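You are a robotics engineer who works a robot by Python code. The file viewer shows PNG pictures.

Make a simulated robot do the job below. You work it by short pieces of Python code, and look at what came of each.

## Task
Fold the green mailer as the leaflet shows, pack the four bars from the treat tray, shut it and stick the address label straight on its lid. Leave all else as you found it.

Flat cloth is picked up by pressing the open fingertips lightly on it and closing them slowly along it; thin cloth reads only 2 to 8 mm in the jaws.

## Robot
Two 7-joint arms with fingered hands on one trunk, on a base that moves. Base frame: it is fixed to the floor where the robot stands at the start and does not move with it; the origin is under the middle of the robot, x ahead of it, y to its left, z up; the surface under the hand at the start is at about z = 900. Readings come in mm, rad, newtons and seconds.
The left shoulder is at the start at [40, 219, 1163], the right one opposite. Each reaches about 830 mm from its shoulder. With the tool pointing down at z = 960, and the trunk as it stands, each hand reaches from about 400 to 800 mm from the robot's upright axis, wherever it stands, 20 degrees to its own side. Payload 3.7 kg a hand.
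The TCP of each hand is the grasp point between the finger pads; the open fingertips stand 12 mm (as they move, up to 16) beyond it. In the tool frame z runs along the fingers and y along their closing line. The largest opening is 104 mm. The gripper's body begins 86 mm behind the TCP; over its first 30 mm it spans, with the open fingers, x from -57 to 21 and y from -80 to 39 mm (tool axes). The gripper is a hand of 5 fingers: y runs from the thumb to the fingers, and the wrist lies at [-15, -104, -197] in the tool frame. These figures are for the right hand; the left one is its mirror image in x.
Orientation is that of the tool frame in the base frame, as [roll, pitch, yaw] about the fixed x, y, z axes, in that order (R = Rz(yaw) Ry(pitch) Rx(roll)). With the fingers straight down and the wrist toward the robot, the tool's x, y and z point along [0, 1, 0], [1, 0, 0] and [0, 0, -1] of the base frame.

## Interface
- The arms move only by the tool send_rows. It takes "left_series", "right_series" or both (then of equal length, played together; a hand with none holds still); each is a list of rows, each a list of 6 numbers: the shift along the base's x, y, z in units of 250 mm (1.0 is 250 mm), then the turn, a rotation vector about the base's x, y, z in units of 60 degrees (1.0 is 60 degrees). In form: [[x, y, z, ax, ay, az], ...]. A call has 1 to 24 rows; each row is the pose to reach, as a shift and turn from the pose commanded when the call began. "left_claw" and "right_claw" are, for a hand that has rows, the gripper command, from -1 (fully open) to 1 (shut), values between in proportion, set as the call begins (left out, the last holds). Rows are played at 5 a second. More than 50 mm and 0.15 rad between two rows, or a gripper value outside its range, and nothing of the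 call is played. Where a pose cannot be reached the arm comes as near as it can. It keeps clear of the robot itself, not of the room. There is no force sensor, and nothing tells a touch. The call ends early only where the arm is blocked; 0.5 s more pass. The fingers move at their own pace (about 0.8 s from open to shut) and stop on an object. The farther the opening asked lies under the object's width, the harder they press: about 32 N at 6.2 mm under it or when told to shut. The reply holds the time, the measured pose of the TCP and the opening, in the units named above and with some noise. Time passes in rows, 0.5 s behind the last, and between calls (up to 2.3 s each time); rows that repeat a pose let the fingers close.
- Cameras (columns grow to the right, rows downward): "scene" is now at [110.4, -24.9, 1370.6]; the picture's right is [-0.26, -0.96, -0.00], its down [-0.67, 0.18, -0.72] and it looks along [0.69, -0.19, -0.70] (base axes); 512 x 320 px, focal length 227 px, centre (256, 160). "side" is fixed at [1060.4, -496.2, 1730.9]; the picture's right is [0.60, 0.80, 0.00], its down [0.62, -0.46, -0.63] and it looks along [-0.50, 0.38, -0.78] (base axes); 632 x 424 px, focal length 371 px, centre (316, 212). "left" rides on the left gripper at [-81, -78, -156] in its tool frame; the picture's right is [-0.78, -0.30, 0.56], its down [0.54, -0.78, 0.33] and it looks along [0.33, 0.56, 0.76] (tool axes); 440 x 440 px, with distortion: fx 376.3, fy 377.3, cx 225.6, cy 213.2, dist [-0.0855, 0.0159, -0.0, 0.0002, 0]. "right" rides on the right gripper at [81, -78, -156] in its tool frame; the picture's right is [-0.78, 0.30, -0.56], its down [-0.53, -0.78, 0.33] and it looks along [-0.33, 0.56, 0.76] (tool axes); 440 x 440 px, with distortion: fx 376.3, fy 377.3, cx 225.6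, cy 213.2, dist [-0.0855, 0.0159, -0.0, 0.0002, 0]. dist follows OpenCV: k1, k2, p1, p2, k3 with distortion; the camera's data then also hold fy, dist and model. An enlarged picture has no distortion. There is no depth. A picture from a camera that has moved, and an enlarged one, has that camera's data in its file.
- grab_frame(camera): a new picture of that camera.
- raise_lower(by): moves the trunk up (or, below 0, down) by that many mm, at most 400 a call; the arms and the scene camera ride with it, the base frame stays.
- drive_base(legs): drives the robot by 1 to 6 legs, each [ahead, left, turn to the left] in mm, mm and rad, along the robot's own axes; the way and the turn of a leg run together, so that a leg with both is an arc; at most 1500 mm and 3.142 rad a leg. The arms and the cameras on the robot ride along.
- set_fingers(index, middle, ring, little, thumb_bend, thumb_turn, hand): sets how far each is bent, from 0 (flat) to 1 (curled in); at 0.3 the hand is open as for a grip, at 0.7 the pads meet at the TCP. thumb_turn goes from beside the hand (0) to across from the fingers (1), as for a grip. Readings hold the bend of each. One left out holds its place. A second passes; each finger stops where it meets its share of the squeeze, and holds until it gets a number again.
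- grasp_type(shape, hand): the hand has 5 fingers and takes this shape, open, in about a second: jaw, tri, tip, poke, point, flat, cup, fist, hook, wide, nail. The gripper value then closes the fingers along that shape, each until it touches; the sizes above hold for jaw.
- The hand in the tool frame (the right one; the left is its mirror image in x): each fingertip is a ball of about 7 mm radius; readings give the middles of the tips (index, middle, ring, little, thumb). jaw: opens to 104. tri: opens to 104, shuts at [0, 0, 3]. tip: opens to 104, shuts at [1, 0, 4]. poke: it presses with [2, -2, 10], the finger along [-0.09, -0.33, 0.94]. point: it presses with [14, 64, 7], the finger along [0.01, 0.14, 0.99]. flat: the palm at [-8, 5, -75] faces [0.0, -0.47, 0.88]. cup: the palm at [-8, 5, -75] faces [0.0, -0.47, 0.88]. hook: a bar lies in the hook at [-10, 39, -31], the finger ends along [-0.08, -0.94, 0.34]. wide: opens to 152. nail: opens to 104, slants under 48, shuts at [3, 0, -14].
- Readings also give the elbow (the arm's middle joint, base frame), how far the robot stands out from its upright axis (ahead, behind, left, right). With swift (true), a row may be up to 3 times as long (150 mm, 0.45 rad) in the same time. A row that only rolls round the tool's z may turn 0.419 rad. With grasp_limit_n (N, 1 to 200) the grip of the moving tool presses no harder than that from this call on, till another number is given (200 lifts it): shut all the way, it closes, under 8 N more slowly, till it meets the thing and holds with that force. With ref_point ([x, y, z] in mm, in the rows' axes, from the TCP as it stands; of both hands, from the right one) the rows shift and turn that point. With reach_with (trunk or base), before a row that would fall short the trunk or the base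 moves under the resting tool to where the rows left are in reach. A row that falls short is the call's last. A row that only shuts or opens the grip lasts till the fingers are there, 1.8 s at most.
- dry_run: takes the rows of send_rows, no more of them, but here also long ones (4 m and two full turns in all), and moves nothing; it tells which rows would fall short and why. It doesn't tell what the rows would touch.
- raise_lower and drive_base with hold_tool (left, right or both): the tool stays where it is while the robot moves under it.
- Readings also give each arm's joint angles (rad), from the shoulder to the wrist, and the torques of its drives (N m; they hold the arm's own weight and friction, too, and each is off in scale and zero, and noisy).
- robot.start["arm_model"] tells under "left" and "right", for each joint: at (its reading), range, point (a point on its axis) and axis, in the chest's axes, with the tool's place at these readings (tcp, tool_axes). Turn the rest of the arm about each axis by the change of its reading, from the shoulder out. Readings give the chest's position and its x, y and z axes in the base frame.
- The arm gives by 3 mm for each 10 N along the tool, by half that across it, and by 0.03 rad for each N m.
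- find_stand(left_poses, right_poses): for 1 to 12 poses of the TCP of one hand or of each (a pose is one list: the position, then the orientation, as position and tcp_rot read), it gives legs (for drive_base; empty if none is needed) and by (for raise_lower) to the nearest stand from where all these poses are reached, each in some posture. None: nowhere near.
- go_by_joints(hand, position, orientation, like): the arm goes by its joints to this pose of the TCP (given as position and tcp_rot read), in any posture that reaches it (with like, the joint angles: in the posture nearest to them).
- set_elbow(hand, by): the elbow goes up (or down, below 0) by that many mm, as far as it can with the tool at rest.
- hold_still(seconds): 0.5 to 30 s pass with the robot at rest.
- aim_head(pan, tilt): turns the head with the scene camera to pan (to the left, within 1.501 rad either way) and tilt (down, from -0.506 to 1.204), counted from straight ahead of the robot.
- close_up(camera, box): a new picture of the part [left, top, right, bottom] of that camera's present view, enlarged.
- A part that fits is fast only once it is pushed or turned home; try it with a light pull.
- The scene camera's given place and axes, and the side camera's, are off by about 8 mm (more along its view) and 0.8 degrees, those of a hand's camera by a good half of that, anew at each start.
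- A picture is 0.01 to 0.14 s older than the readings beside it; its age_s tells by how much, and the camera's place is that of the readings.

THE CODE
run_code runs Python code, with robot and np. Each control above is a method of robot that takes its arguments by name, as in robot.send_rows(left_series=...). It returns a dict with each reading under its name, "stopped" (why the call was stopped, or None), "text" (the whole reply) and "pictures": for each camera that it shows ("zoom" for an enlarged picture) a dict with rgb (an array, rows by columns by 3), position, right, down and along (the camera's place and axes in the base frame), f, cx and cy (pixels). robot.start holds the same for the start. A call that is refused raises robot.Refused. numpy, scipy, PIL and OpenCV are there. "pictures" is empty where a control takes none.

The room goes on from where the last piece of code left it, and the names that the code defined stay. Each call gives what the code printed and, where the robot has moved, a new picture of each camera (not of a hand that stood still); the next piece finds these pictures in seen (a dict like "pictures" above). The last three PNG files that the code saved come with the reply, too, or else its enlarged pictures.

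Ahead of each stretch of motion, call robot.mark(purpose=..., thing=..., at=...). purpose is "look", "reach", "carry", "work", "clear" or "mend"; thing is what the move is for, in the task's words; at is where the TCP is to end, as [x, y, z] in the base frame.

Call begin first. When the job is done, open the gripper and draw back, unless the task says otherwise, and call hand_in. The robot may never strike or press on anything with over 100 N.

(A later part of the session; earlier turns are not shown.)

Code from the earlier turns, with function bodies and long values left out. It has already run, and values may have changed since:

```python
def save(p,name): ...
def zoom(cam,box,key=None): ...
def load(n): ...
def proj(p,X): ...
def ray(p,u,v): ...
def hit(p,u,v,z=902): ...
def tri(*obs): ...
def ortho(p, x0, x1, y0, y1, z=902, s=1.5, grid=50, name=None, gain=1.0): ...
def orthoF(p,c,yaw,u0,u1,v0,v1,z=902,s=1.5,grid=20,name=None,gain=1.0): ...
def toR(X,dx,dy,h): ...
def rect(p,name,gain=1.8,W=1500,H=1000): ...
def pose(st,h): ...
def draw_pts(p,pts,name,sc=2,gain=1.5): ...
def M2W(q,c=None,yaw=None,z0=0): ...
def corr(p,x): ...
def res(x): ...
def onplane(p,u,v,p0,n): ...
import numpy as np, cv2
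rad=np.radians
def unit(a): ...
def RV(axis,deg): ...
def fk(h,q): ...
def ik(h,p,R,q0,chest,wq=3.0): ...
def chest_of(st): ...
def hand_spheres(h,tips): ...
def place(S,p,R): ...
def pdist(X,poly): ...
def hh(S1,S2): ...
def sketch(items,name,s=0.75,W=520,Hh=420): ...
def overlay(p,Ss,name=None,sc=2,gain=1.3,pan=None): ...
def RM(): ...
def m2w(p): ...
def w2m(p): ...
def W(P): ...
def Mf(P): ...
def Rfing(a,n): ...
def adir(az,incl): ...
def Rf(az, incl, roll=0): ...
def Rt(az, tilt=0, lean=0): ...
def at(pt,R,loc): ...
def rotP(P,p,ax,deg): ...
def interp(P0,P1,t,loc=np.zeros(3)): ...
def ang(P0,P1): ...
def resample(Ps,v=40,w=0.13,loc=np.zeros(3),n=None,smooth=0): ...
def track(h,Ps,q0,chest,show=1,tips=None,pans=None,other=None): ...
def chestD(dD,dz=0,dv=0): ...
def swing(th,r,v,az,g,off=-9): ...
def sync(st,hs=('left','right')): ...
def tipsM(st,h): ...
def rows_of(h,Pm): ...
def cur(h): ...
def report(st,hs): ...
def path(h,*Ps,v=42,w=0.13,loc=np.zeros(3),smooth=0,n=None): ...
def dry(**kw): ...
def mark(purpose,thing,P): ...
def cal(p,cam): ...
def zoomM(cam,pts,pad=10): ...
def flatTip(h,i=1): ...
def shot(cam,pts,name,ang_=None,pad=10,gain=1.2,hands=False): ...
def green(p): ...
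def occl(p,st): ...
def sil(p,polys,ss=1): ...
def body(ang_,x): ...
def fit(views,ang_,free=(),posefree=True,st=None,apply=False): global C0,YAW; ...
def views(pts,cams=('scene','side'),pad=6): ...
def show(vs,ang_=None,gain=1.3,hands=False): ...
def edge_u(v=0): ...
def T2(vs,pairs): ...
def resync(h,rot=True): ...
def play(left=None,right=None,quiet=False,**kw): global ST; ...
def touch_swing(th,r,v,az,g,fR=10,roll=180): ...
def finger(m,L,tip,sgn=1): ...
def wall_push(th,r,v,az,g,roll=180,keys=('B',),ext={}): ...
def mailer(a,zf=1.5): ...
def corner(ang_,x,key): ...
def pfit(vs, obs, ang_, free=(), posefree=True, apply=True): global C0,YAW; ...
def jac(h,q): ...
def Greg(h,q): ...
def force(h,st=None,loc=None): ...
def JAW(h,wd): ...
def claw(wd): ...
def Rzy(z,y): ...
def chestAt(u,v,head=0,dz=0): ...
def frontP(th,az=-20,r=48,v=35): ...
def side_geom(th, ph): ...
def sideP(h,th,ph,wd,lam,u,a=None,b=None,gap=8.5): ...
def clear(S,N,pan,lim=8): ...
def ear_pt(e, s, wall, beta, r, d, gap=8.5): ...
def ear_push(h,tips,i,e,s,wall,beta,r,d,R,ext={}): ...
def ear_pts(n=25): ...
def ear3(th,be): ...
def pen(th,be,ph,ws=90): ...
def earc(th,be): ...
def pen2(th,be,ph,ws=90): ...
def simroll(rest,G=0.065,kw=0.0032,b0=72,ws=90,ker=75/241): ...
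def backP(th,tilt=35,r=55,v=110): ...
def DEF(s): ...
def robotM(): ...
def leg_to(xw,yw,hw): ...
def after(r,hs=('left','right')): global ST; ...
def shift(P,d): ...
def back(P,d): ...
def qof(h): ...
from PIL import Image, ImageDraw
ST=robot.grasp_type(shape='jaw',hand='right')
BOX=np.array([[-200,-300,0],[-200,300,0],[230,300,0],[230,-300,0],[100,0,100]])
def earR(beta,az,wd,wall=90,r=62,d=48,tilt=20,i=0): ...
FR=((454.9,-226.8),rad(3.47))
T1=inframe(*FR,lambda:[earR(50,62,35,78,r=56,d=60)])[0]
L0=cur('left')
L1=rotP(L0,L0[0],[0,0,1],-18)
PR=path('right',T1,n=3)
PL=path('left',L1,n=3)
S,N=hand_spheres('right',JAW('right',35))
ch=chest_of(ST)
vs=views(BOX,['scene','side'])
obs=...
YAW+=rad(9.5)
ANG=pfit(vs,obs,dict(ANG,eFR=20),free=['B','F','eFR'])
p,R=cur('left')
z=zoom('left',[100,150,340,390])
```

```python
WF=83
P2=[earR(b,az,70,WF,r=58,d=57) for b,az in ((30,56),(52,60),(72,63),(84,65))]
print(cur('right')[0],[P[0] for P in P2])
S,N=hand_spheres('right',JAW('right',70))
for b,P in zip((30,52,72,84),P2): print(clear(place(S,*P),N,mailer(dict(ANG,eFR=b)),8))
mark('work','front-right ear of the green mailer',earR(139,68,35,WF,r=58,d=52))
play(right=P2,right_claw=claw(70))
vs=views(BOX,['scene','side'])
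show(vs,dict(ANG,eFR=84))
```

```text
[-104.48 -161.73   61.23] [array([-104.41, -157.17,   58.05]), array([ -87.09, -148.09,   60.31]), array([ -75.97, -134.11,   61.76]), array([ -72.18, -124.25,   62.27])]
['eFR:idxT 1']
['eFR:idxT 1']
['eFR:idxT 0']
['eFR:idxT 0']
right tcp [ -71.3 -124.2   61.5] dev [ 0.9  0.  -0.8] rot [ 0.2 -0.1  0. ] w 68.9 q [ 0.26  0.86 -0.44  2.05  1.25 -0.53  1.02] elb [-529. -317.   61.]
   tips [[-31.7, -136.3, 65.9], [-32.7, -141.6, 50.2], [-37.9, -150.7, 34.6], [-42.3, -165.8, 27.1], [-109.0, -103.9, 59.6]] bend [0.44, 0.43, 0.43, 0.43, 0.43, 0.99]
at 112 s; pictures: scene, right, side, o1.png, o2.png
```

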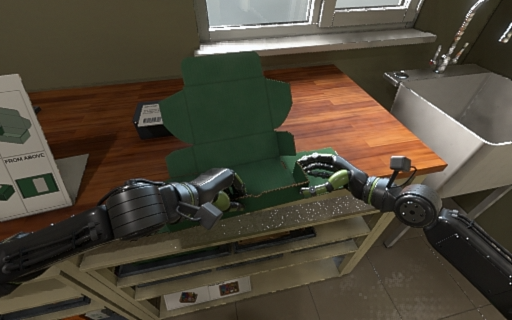

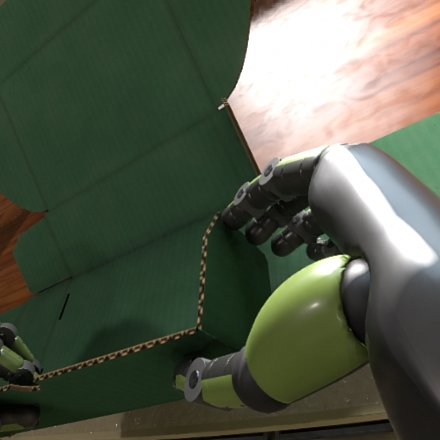

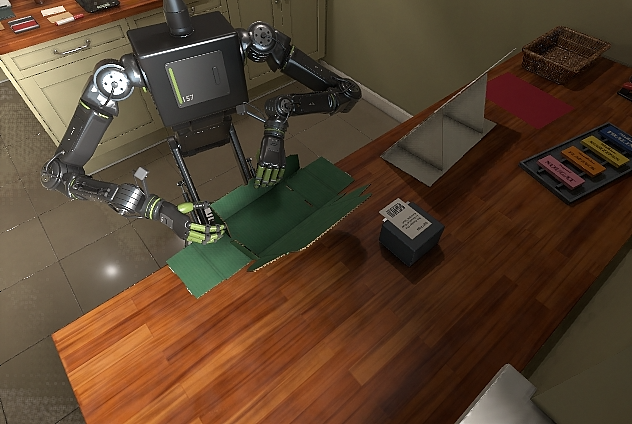

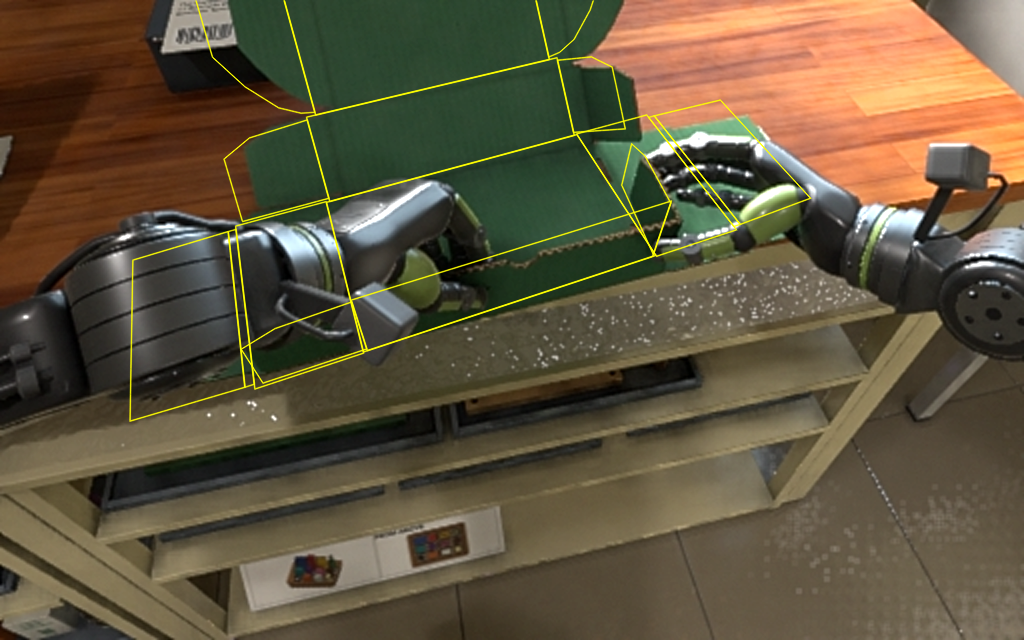

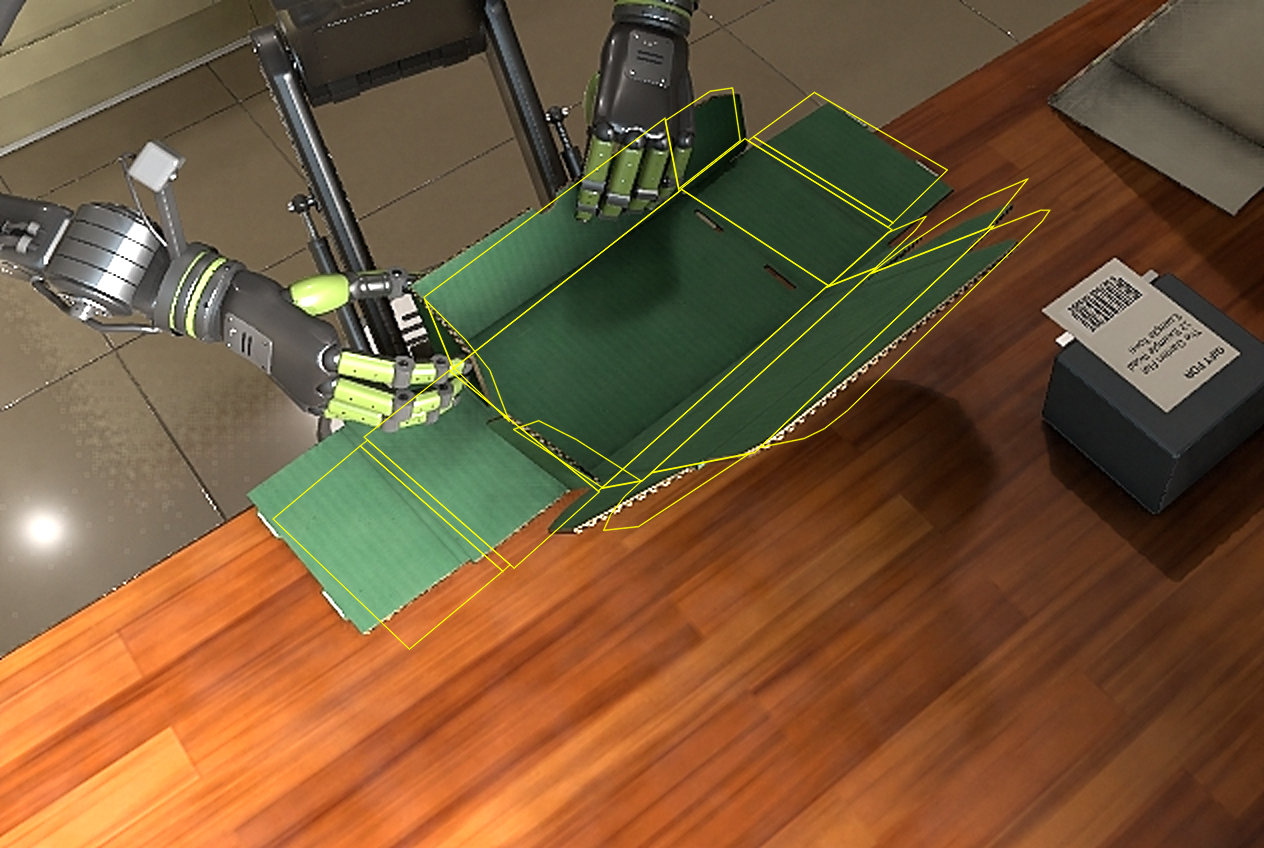

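```python
obs=[(0,('iR',2),(748,115)),(1,('iR',3),(247,495)),(1,('iR',2),(365,633)),(1,('iL',3),(826,105)),(1,('iL',2),(952,191)),(1,('fR',2),(574,531)),(1,('fL',2),(1011,205)),(1,('eFL',3),(741,94)),(1,('F',1),(415,285)),(0,('F',1),(679,221)),(0,('eFR',3),(636,146))]
C0=m2w(np.array([0,-9,0.]))[:2]; YAW-=rad(5.5)
ANG=pfit(vs,obs,dict(ANG,eFR=100),free=['B','F','eFR'])
print([round(edge_u(v),1) for v in(-280,-200,-120,0,120,200,280)], robotM())
report(ST,['left','right'])
WF=ANG['F']
T=earR(140,68,38,WF,r=58,d=52); print(T[0], cur('right')[0])
S,N=hand_spheres('right',JAW('right',38)); print(clear(place(S,*T),N,mailer(dict(ANG,eFR=135)),12))
```

```text
shift [-5.55  0.59  0.52] {'B': 52.0, 'F': 84.2, 'eFR': 91.3} res [0.2 0.3 1.1 1.5 1.  0.8 1.6 0.2 2.9 2.5 5.1]
C0 [ 450.7 -220.5] yaw 7.76
[np.float64(-63.6), np.float64(-57.9), np.float64(-52.3), np.float64(-43.7), np.float64(-35.2), np.float64(-29.5), np.float64(-23.8)] (np.float64(-472.7803629648699), np.float64(110.55033652442246), np.float64(-16.241498075302708))
left tcp [-80.1  35.8  50.5] dev [1.4 0.8 0.2] rot [0.1 0.  0.4] w 0.1 q [ 0.79  0.8  -1.    2.39  0.56 -1.14  1.17] elb [-149.  470.  108.]
   tips [[-76.7, 25.4, 51.3], [-74.0, 41.9, 44.3], [-68.5, 58.4, 41.8], [-55.3, 70.0, 47.7], [-86.9, 35.4, 49.3]] bend [0.68, 0.72, 0.73, 0.72, 0.7, 0.99]
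right tcp [ -55.5 -121.6   61.5] dev [ 0.9  0.1 -0.8] rot [ 0.2 -0.1  0. ] w 68.9 q [ 0.26  0.86 -0.44  2.05  1.25 -0.53  1.02] elb [-495. -353.   61.]
   tips [[-15.0, -130.2, 65.9], [-15.6, -135.5, 50.2], [-19.9, -145.1, 34.6], [-23.0, -160.5, 27.1], [-94.8, -104.7, 59.6]] bend [0.44, 0.43, 0.43, 0.43, 0.43, 0.99]
[-72.59 -83.95  59.8 ] [ -56.37 -121.71   62.27]
['F:thT 1', 'eFR:idxT -5']
at 112 s; pictures: none, as the robot has not moved
```

```python
P3=[interp(cur('right'),T,t) for t in (0.4,0.8,1,1)]
play(right=P3,right_claw=claw(37))
vs=views(BOX,['scene','side'])
show(vs,dict(ANG,eFR=135))
```

```text
right tcp [-72.8 -84.   60.6] dev [-0.2 -0.   0.8] rot [ 0.2 -0.   0.1] w 41.5 q [ 0.17  0.76 -0.4   2.18  0.93 -0.61  1.24] elb [-500. -330.   34.]
   tips [[-45.3, -88.4, 65.4], [-47.7, -94.3, 48.6], [-53.8, -101.8, 33.4], [-58.3, -116.7, 25.0], [-97.5, -70.9, 59.4]] bend [0.54, 0.55, 0.57, 0.57, 0.54, 1.0]
at 113 s; pictures: scene, right, side, o1.png, o2.png
```

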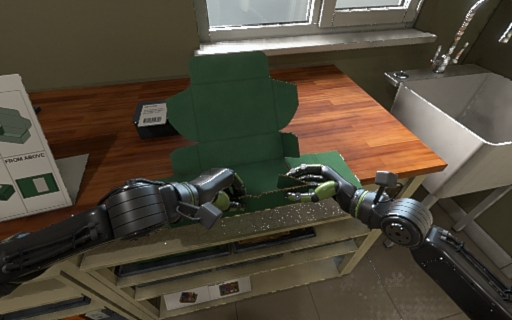

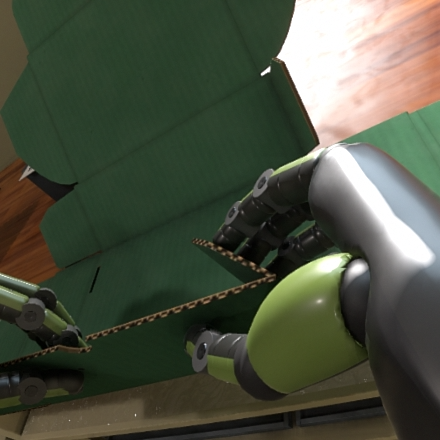

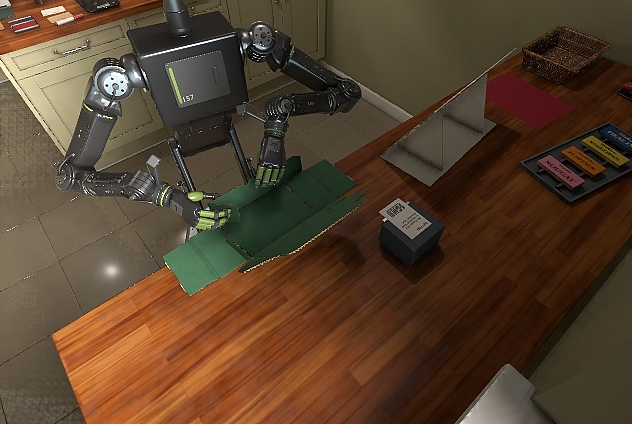

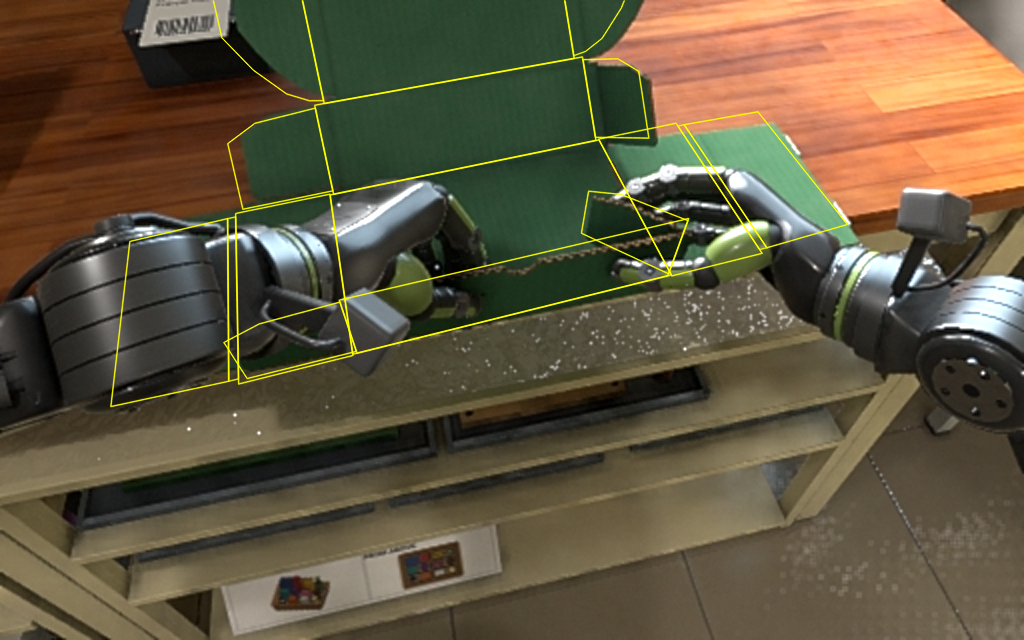

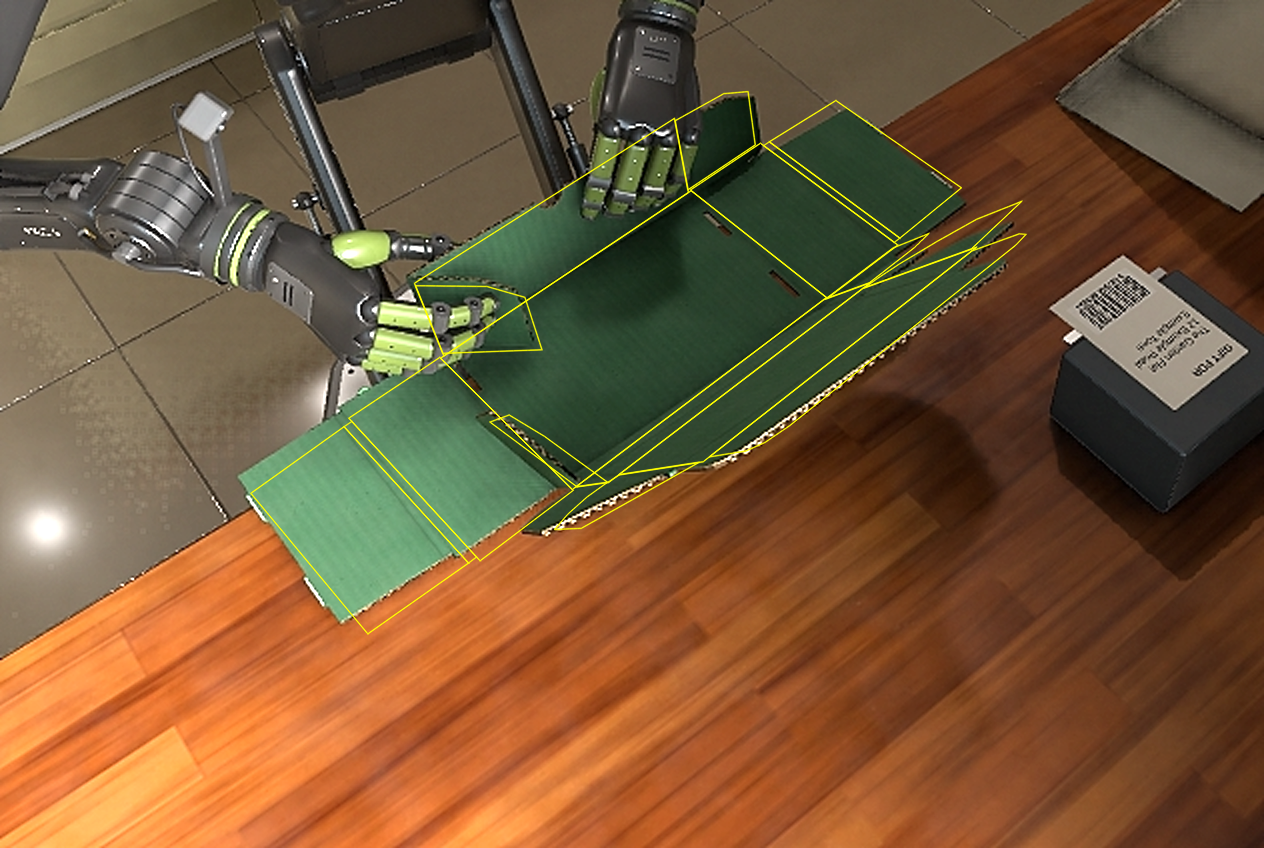

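```python
obs=[(0,('iR',2),(776,121)),(0,('iR',3),(858,243)),(1,('iR',3),(239,476)),(1,('iR',2),(341,624)),(1,('iL',3),(848,107)),(1,('iL',2),(965,205)),(1,('fR',2),(542,534)),(1,('fL',2),(1013,223)),(1,('eFL',3),(755,97)),(1,('F',1),(407,277)),(0,('F',1),(692,223))]
C0=m2w(np.array([0,-7,0.]))[:2]; YAW-=rad(3.5)
ANG=pfit(vs,obs,dict(ANG,eFR=135),free=['B','F'])
print([round(edge_u(v),1) for v in(-280,-200,-120,0,120,200,280)], robotM())
report(ST,['left','right'])
DEF('''
def earframe(e,s,wall,beta):
    """e=-1 front,+1 back; s=+1 left,-1 right: hinge foot, up-the-wall, along-ear, outer normal"""
    t,b=rad(wall),rad(beta)
    er=np.array([e*np.cos(t),0,np.sin(t)]); nin=np.array([-e*np.sin(t),0,np.cos(t)]); ov=np.array([0,s*1.,0])
    return np.array([e*79.5,s*120.5,1.5]),er,ov*np.cos(b)+nin*np.sin(b),ov*np.sin(b)-nin*np.cos(b)
def touch(h,wd,R,i,pt,no,poly,gap=1.5,rng=40):
    """pose with tip i over pt, backed off along no until the hand just touches poly"""
    T=JAW(h,wd); S,N=hand_spheres(h,T)
    for off in np.arange(rng,-10,-0.5):
        P=at(pt+off*no,R,T[i]); X=place(S,*P); d=pdist(X[:,:3],poly)-X[:,3]
        if d.min()<gap: break
    return P,N[int(d.argmin())],off
def chk(h,wd,P,ang,lim=8):
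    S,N=hand_spheres(h,JAW(h,wd)); return clear(place(S,*P),N,mailer(ang),lim)
''')
WF=ANG['F']; L0=cur('left'); print(L0)
ch=chest_of(ST); q=qof('left')
FS=[]
for b,rot in((0,0),(22,-3),(45,-6),(68,-9),(90,-12),(112,-15),(130,-17),(140,-18)):
    H,er,e,no=earframe(-1,1,WF,b); R=RV([0,0,1],rot)@L0[1]
    P,nm,off=touch('left',46,R,4,H+54*er+54*e,no,mailer(dict(ANG,eFL=b))['eFL'],rng=14)
    FS.append(P); print(b,P[0],nm,off,chk('left',46,P,dict(ANG,eFL=b)))
margins('left',FS,q,ch)
```

```text
shift [-1.72  1.73  0.11] {'B': 51.8, 'F': 85.5} res [0.5 1.3 1.2 0.7 1.2 0.9 0.6 0.8 0.8 0.8 1.1]
C0 [ 449.8 -225.8] yaw 4.38
[np.float64(-45.7), np.float64(-44.7), np.float64(-43.8), np.float64(-42.4), np.float64(-41.0), np.float64(-40.0), np.float64(-39.1)] (np.float64(-477.1706028073545), np.float64(87.79654206107706), np.float64(-12.85647950897002))
left tcp [-80.6  36.6  50.5] dev [1.5 1.2 0.2] rot [0.1 0.  0.4] w 0.1 q [ 0.79  0.8  -1.    2.39  0.57 -1.14  1.17] elb [-175.  466.  108.]
   tips [[-76.6, 26.3, 51.3], [-74.2, 43.1, 45.4], [-70.4, 59.8, 41.8], [-57.9, 72.2, 47.7], [-87.4, 35.7, 49.3]] bend [0.69, 0.72, 0.73, 0.72, 0.7, 1.0]
right tcp [-66.4 -82.8  60.6] dev [-0.2 -0.   0.8] rot [0.2 0.  0.1] w 41.5 q [ 0.17  0.76 -0.4   2.18  0.93 -0.61  1.24] elb [-479. -354.   34.]
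   tips [[-38.7, -85.7, 65.4], [-40.7, -91.7, 48.6], [-46.4, -99.5, 33.4], [-50.0, -114.7, 25.0], [-91.8, -71.2, 59.4]] bend [0.54, 0.55, 0.57, 0.57, 0.54, 1.0]
(array([-82.14,  35.42,  50.3 ]), array([[ 0.56,  0.83,  0.01],
       [ 0.74, -0.5 , -0.44],
       [-0.36,  0.25, -0.9 ]]))
0 [-66.8  161.52  67.45] thT 8.5 ['eFL:thT -0']
22 [-47.19 159.64  69.05] thT 9.0 ['eFL:thT -0']
45 [-28.1  149.48  70.61] thT 9.0 ['eFL:thT -0']
68 [-13.93 131.81  71.79] thT 8.5 ['eFL:thT -0']
90 [ -7.74 111.52  72.35] thT 9.0 ['eFL:thT -0']
112 [-9.46 89.03 72.29] thT 8.5 ['eFL:thT -0']
130 [-16.54  72.45  71.79] thT 8.5 ['eFL:thT -0']
140 [-22.1   64.72  71.38] thT 9.0 ['eFL:thT -0']
left 0.09(j4) 0.19(j4) 0.29(j4) 0.38(j4) 0.43(j4) 0.47(j4) 0.47(j4) 0.47(j4)
at 113 s; pictures: none, as the robot has not moved
```

```python
pre=shift(FS[0],[-10,0,0])
P1=[shift(L0,[0,4,1])]+resample([shift(L0,[0,4,1]),pre],v=44)
for P in P1: print(P[0],chk('left',46,P,ANG,14))
P2=FS[1:]+[FS[-1]]
dry(left=P1+P2)
mark('reach','front-left ear of the green mailer',FS[0])
play(left=P1,left_claw=claw(46),quiet=True)
mark('work','front-left ear of the green mailer',FS[-1])
play(left=P2)
vs=views(BOX,['scene','side'])
show(vs,dict(ANG,eFL=135))
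```

```text
[-82.14  39.42  51.3 ] ['F:th 14']
[-80.36  80.12  56.68] ['F:th 14']
[-78.58 120.82  62.06] ['eFL:thT 12']
[-76.8  161.52  67.45] ['eFL:thT 9']
every row is in reach
left fingertips at the last pose, as now bent (base frame): [[424.0, -174.0, 972.0], [430.0, -159.0, 965.0], [438.0, -143.0, 963.0], [454.0, -134.0, 968.0], [416.0, -163.0, 970.0]]
left tcp [-21.1  66.3  70.3] dev [ 1.   1.6 -1.1] rot [0.1 0.4 0. ] w 46.1 q [ 0.97  0.94 -0.99  2.05  1.33 -0.83  0.43] elb [-169.  495.  159.]
   tips [[-7.3, 39.2, 76.8], [5.9, 48.8, 69.7], [17.8, 58.8, 67.7], [32.8, 69.7, 74.3], [-41.8, 87.4, 59.8]] bend [0.52, 0.52, 0.53, 0.53, 0.52, 1.0]
at 118 s; pictures: scene, left, side, o1.png, o2.png
```

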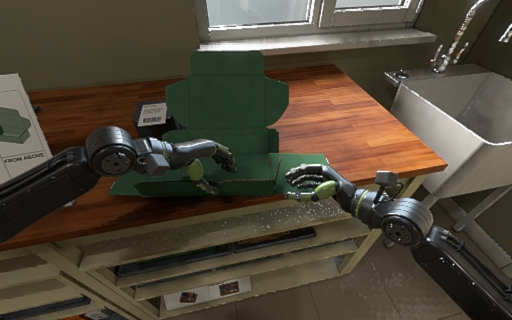

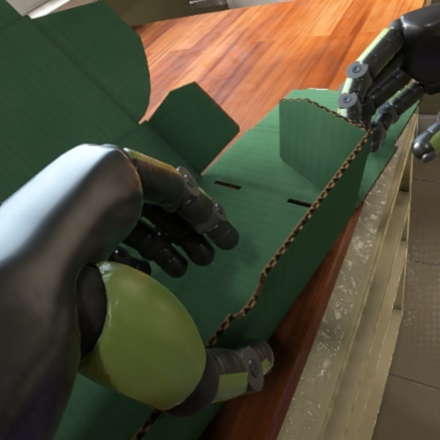

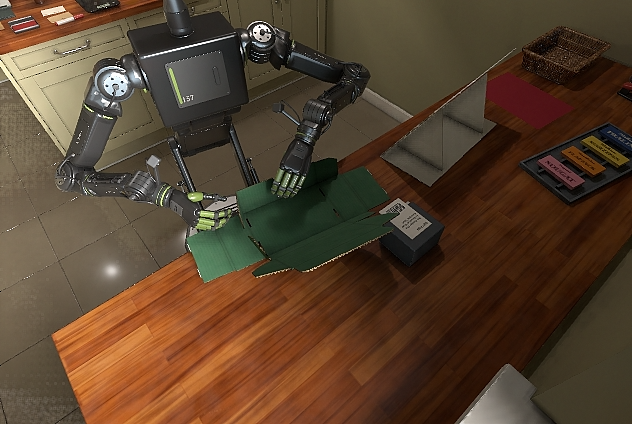

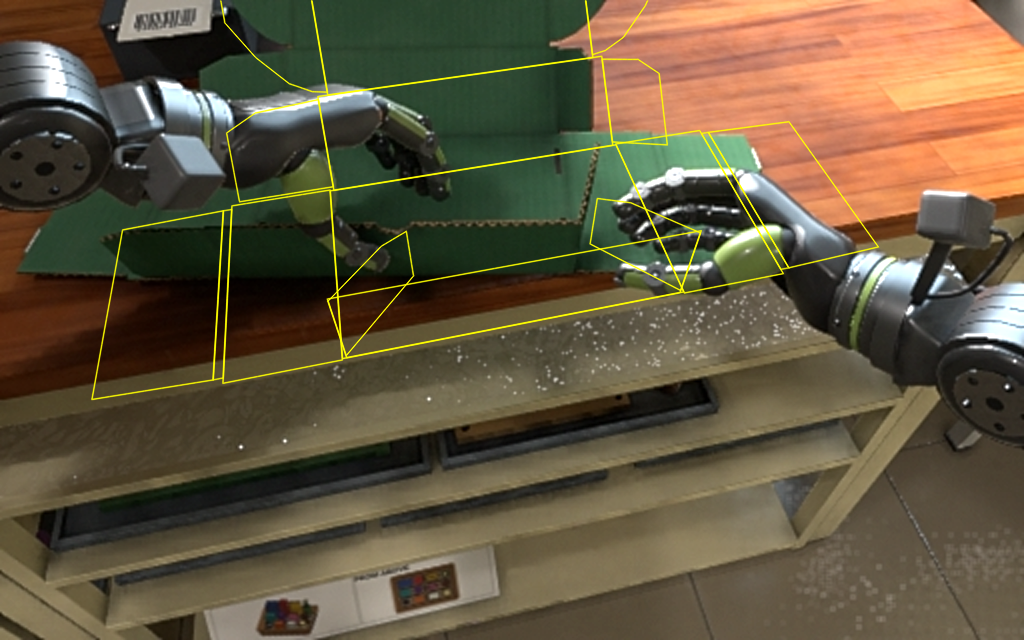

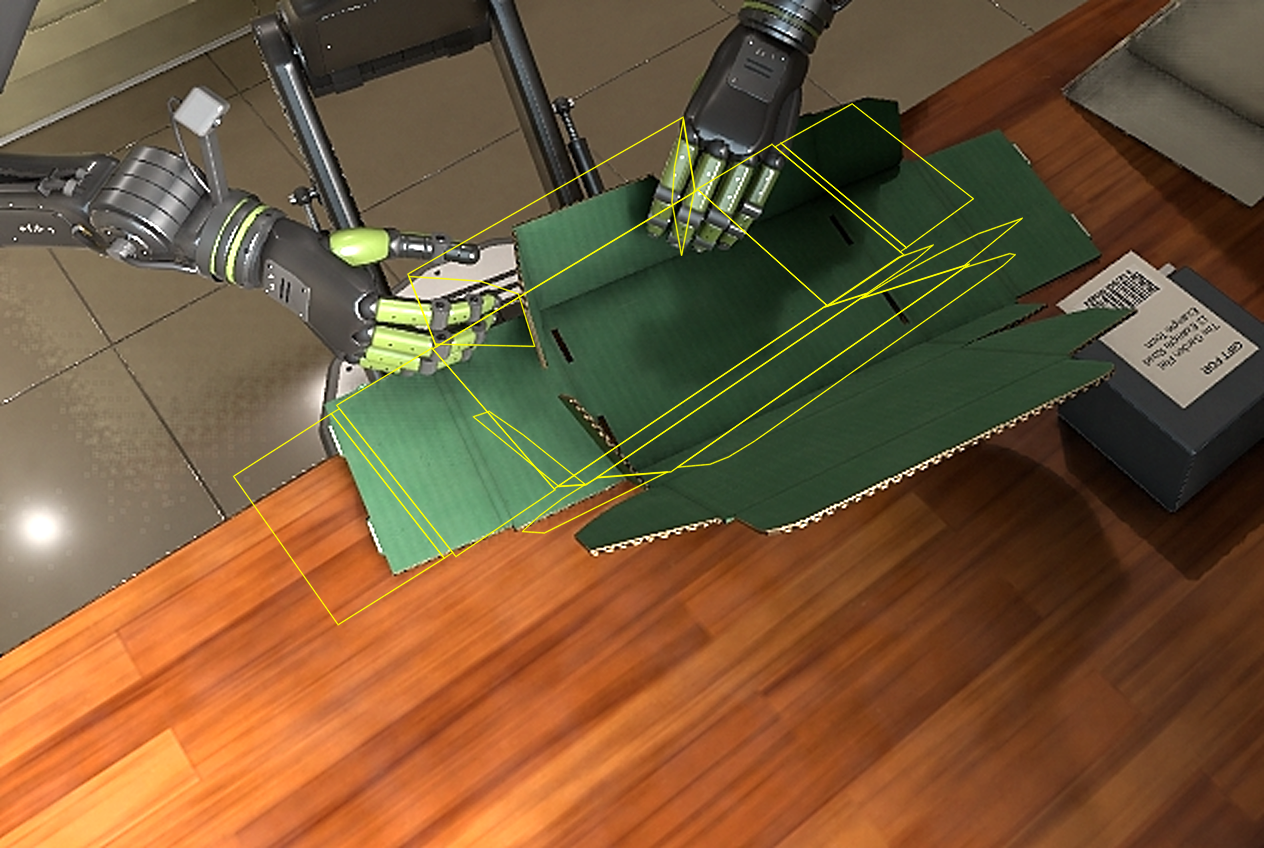

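```python
obs=[(0,('iR',2),(746,134)),(0,('iL',3),(17,272)),(1,('iR',3),(324,408)),(1,('iR',2),(393,574)),(1,('iL',3),(998,129)),(1,('iL',2),(1101,255)),(1,('fR',2),(592,553)),(1,('fL',2),(1135,311)),(1,('eFL',3),(897,101)),(1,('F',1),(514,229)),(0,('F',1),(580,221)),(0,('eFL',3),(103,237)),(0,('eFR',3),(598,149)),(1,('eBR',3),(559,396))]
C0=m2w(np.array([40,65,0.]))[:2]; YAW-=rad(11)
ANG=pfit(vs,obs,dict(ANG,eFR=72,F=75),free=['B','F','eFR','eFL','eBR'])
print([round(edge_u(v),1) for v in(-280,-200,-120,0,120,200,280)], robotM())
report(ST,['left','right'])
vs=views(BOX,['scene','side'])
show(vs,ANG)
```

```text
shift [11.64 -8.08 -0.99] {'B': 47.2, 'F': 81.7, 'eFR': 75.1, 'eFL': -0.2, 'eBR': 68.9} res [1.6 4.6 1.7 1.6 4.4 0.5 0.9 1.4 5.  4.6 2.4 4.4 2.7 3.2]
C0 [ 495.3 -167.3] yaw -7.61
[np.float64(-37.4), np.float64(-53.4), np.float64(-69.4), np.float64(-93.4), np.float64(-117.4), np.float64(-133.4), np.float64(-149.4)] (np.float64(-522.3989898542974), np.float64(-77.31722396428957), np.float64(-0.871031785586993))
left tcp [-71.8  -3.5  70.3] dev [ 0.7  1.8 -1.1] rot [0.  0.4 0. ] w 46.1 q [ 0.97  0.94 -0.99  2.05  1.33 -0.83  0.43] elb [-305.  385.  159.]
   tips [[-52.7, -27.2, 76.8], [-41.8, -15.1, 69.7], [-32.2, -2.8, 67.7], [-19.8, 11.0, 74.3], [-96.5, 12.8, 59.8]] bend [0.52, 0.52, 0.53, 0.53, 0.52, 1.0]
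right tcp [ -84.6 -159.    60.6] dev [ 0.3 -0.2  0.8] rot [0.  0.  0.1] w 33.1 q [ 0.17  0.76 -0.4   2.18  0.93 -0.61  1.24] elb [-435. -508.   31.]
   tips [[-59.1, -155.4, 64.5], [-60.5, -161.7, 49.5], [-59.6, -171.2, 34.2], [-59.9, -187.4, 25.6], [-109.5, -153.4, 60.0]] bend [0.56, 0.56, 0.56, 0.56, 0.57, 1.0]
at 118 s; pictures: o1.png, o2.png
```

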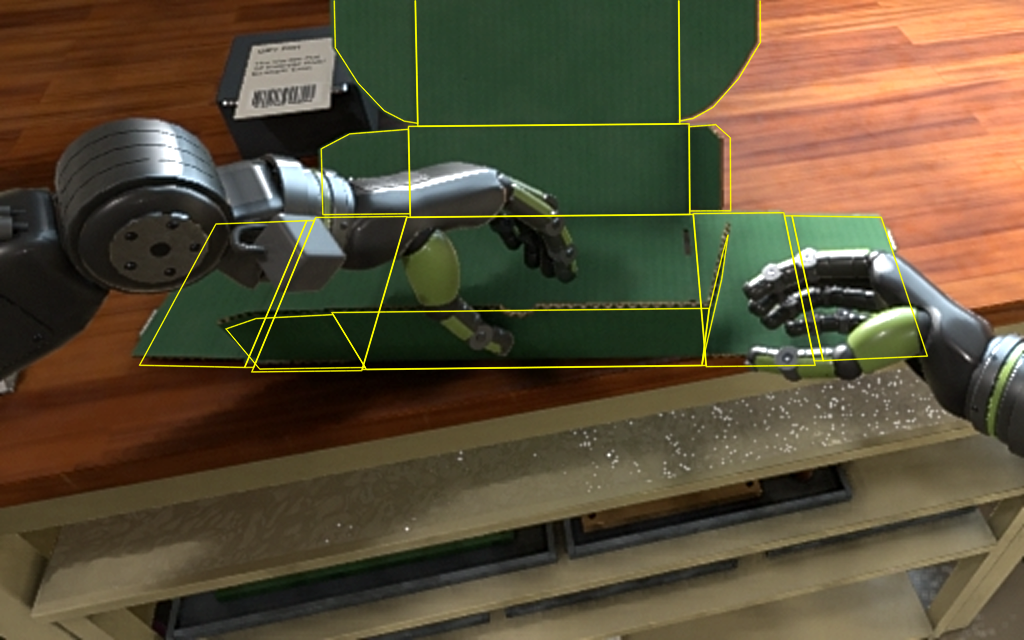

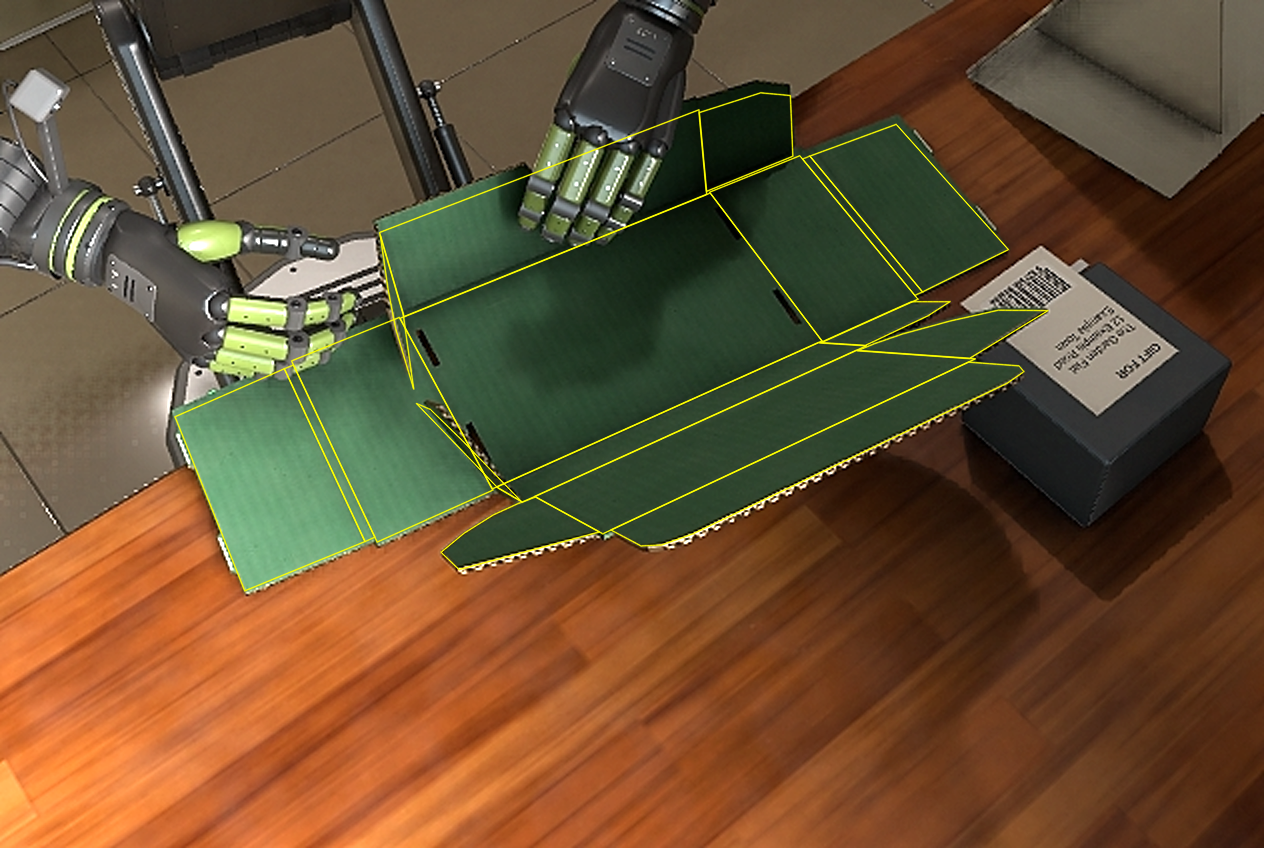

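```python
ANG=dict(ANG,B=51,F=76,eFR=73,eBR=70,eFL=0)
FT=((450.,-226.),rad(3.7))
DEF('''
def fkM(h,q,ch):
    r=fk(h,q); cp,cR=ch; return Mf((cp+cR@r[0],cR@r[1]))
''')
ch=chest_of(ST); print(fkM('right',qof('right'),ch)[0],cur('right')[0])
S0=inframe(*FT,lambda:[shift(sideP('right',0,0,66,20,-60,48)[0],[-70,-12,-8])])[0]
q1=ik('right',*W(S0),np.array([0.1,0.5,-0.5,1.8,1.1,1.1,0.4]),ch)[0]; print(q1)
R0=cur('right'); Ra=shift(R0,[-45,-62,4])
qa=ik('right',*W(Ra),qof('right'),ch)[0]; print(qa)
J=[fkM('right',qa+(q1-qa)*t,ch) for t in np.linspace(0,1,14)]
for P in J: print(P[0],chk('right',66,P,ANG,25))
L0=cur('left'); print(L0)
```

```text
[ -87.84 -157.9    61.59] [ -84.97 -158.79   59.8 ]
[-0.29  0.37 -0.56  1.86  1.39  1.16  0.55]
[-0.08  1.1  -0.26  2.27  1.2  -0.33  1.15]
[-129.98 -220.78   63.8 ] ['iR:litT 24']
[-121.36 -217.3    69.41] ['iR:litT 24']
[-113.04 -217.04   73.94] []
[-105.28 -219.75   76.89] []
[ -98.4  -225.09   77.83] ['iR:lit 23']
[ -92.72 -232.64   76.45] ['iR:lit 19']
[ -88.57 -241.92   72.55] ['iR:lit 16']
[ -86.28 -252.4    66.01] ['iR:lit 12', 'table:lit 23']
[ -86.16 -263.54   56.87] ['iR:litT 9', 'table:litT 18']
[ -88.46 -274.77   45.25] ['iR:litT 13', 'table:litT 21']
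[ -93.41 -285.54   31.39] ['iR:ringT 21', 'table:ringT 23']
[-101.17 -295.35   15.64] []
[-111.85 -303.7    -1.57] []
[-125.48 -310.18  -19.77] []
(array([-72.47,  -5.29,  71.38]), array([[ 0.64,  0.77, -0.04],
       [ 0.68, -0.59, -0.44],
       [-0.36,  0.25, -0.9 ]]))
at 118 s; pictures: none, as the robot has not moved
```

```python
L1=(np.array([-90,-3,49.5]),RV([0,0,1],27)@L0[1])
J2=[shift(P,np.array([-40,-12,0])*np.sin(np.pi*t)) for P,t in zip(J,np.linspace(0,1,14))]
PR=resample([R0]+J2,v=42,w=0.13,smooth=1); print(len(PR))
print(min([(lambda c:c)(chk('right',66,P,ANG,14)) for P in PR],key=lambda c:-len(c)))
PL=path('left',L1,n=4)
for P in PL: print(chk('left',46,P,ANG,14))
margins('left',PL,qof('left'),ch); 
dry(left=PL+[L1]*(len(PR)-4),right=PR)
mark('mend','green mailer',L1)
play(left=PL+[L1]*(len(PR)-4),right=PR,right_claw=claw(66))
vs=views(BOX,['scene','side'])
show(vs,ANG)
```

```text
14
[]
['F:th -2']
['F:th 6']
['F:th 14']
[]
left 0.38(j4) 0.30(j4) 0.24(j4) 0.18(j4)
every row is in reach
left fingertips at the last pose, as now bent (base frame): [[431.0, -174.0, 956.0], [438.0, -159.0, 950.0], [443.0, -144.0, 947.0], [449.0, -127.0, 953.0], [377.0, -150.0, 939.0]]
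right fingertips at the last pose, as now bent (base frame): [[333.0, -484.0, 885.0], [339.0, -482.0, 869.0], [341.0, -482.0, 852.0], [335.0, -483.0, 835.0], [331.0, -432.0, 883.0]]
left tcp [-89.8  -4.2  50.2] dev [ 0.2 -1.2  0.7] rot [-0.3  0.1 -0.2] w 46.1 q [ 0.78  0.88 -0.95  2.34  0.55 -1.12  1.23] elb [-317.  376.  116.]
   tips [[-62.1, -16.7, 56.8], [-57.7, -1.0, 49.7], [-54.8, 14.3, 47.7], [-49.9, 32.2, 54.2], [-119.1, -0.8, 39.5]] bend [0.52, 0.52, 0.53, 0.53, 0.52, 1.0]
right tcp [-126.1 -309.1  -18.8] dev [-0.6  1.1  1. ] rot [-0.2 -0.  -0.1] w 68.6 q [-0.4   0.14 -0.32  1.87  1.16  0.9   0.63] elb [-596. -333.  -35.]
   tips [[-116.0, -348.9, -14.9], [-110.8, -345.5, -30.1], [-108.8, -345.9, -47.9], [-116.3, -347.5, -66.3], [-131.0, -268.4, -14.9]] bend [0.44, 0.44, 0.44, 0.45, 0.43, 1.0]
at 122 s; pictures: scene, right, left, side, o1.png, o2.png
```

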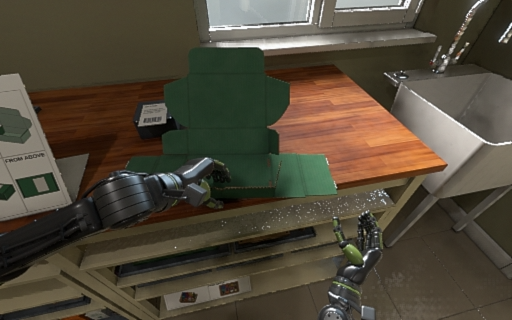

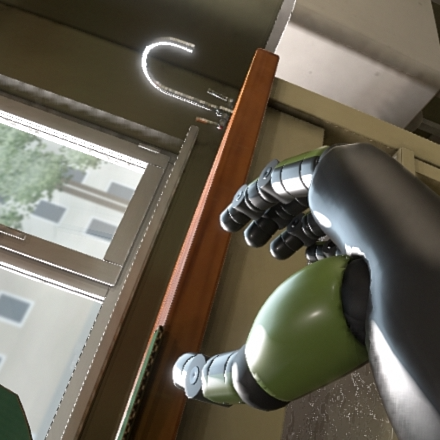

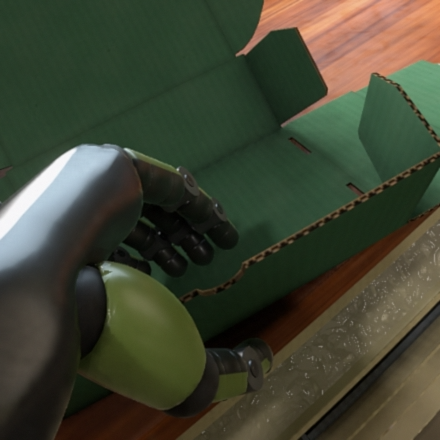

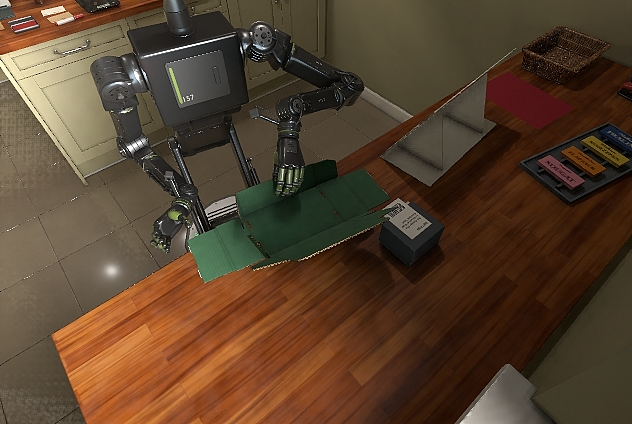

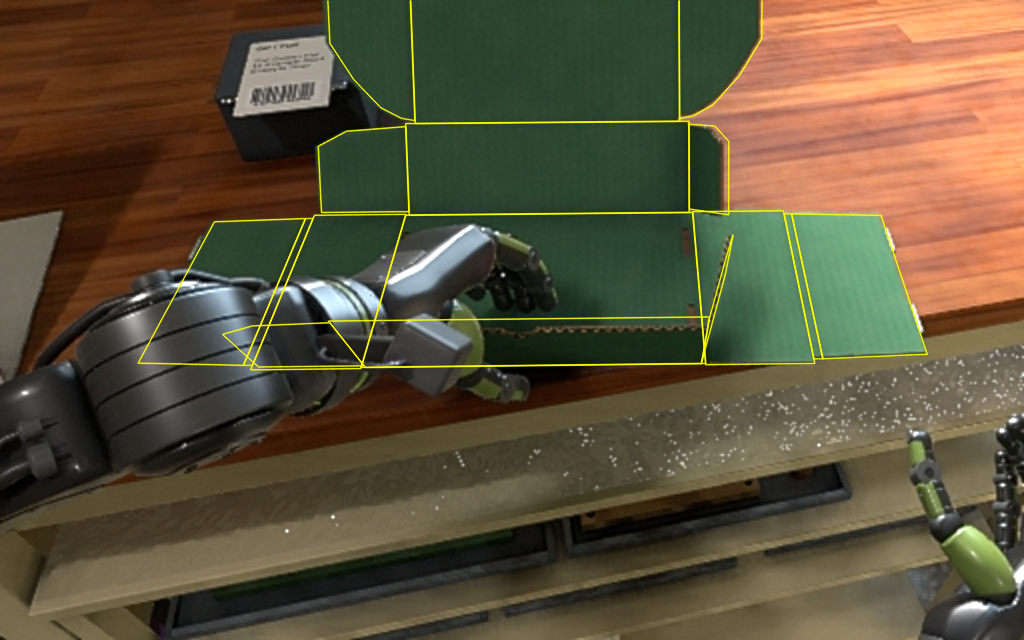

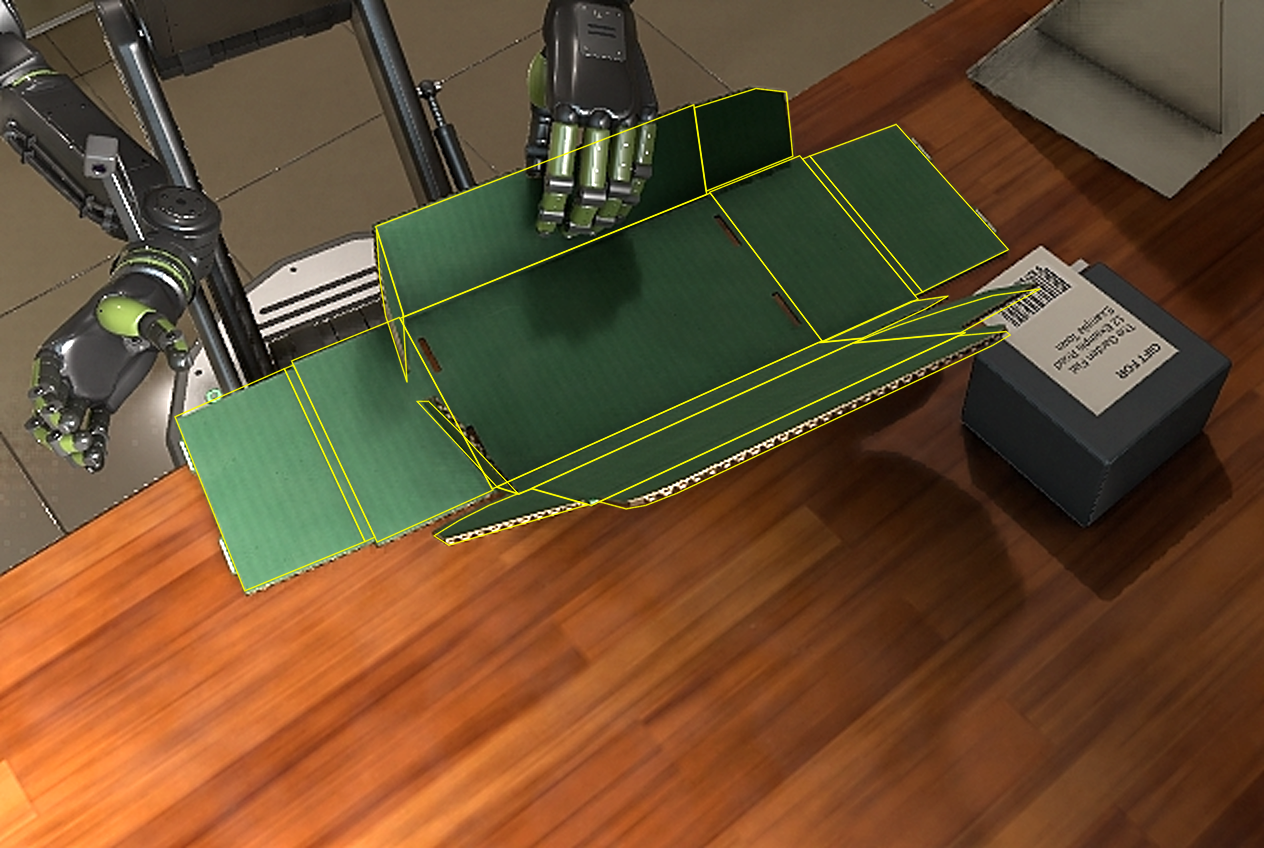

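```python
L1=shift(cur('left'),[-3,0,-2])
play(left=[L1],left_claw=1,quiet=True)
pT=inframe(*FT,lambda:[(np.array([-94,-3,48.]),np.eye(3))])[0][0]
L2=(pT,RV([0,0,1],6)@L1[1])
PL=path('left',L2,n=5)
margins('left',PL,qof('left'),ch)
mark('carry','green mailer',L2)
play(left=PL)
C0,YAW=np.array(FT[0]),FT[1]
ANG=dict(ANG,F=72,B=52)
vs=views(BOX,['scene','side'])
show(vs,ANG)
```

```text
left 0.15(j4) 0.13(j4) 0.12(j4) 0.12(j4) 0.12(j4)
left tcp [-129.6  -87.4   46.5] dev [-0.8 -1.9 -1.5] rot [-0.  -0.1 -0.2] w 3.6 q [ 0.79  0.5  -1.11  2.4   0.22 -1.55  1.42] elb [-270.  277.   65.]
   tips [[-116.2, -95.4, 48.2], [-115.3, -79.7, 42.0], [-115.6, -62.8, 40.1], [-118.3, -43.4, 43.3], [-135.3, -88.5, 41.7]] bend [0.65, 0.66, 0.68, 0.71, 0.71, 1.0]
at 125 s; pictures: scene, left, side, o1.png, o2.png
```

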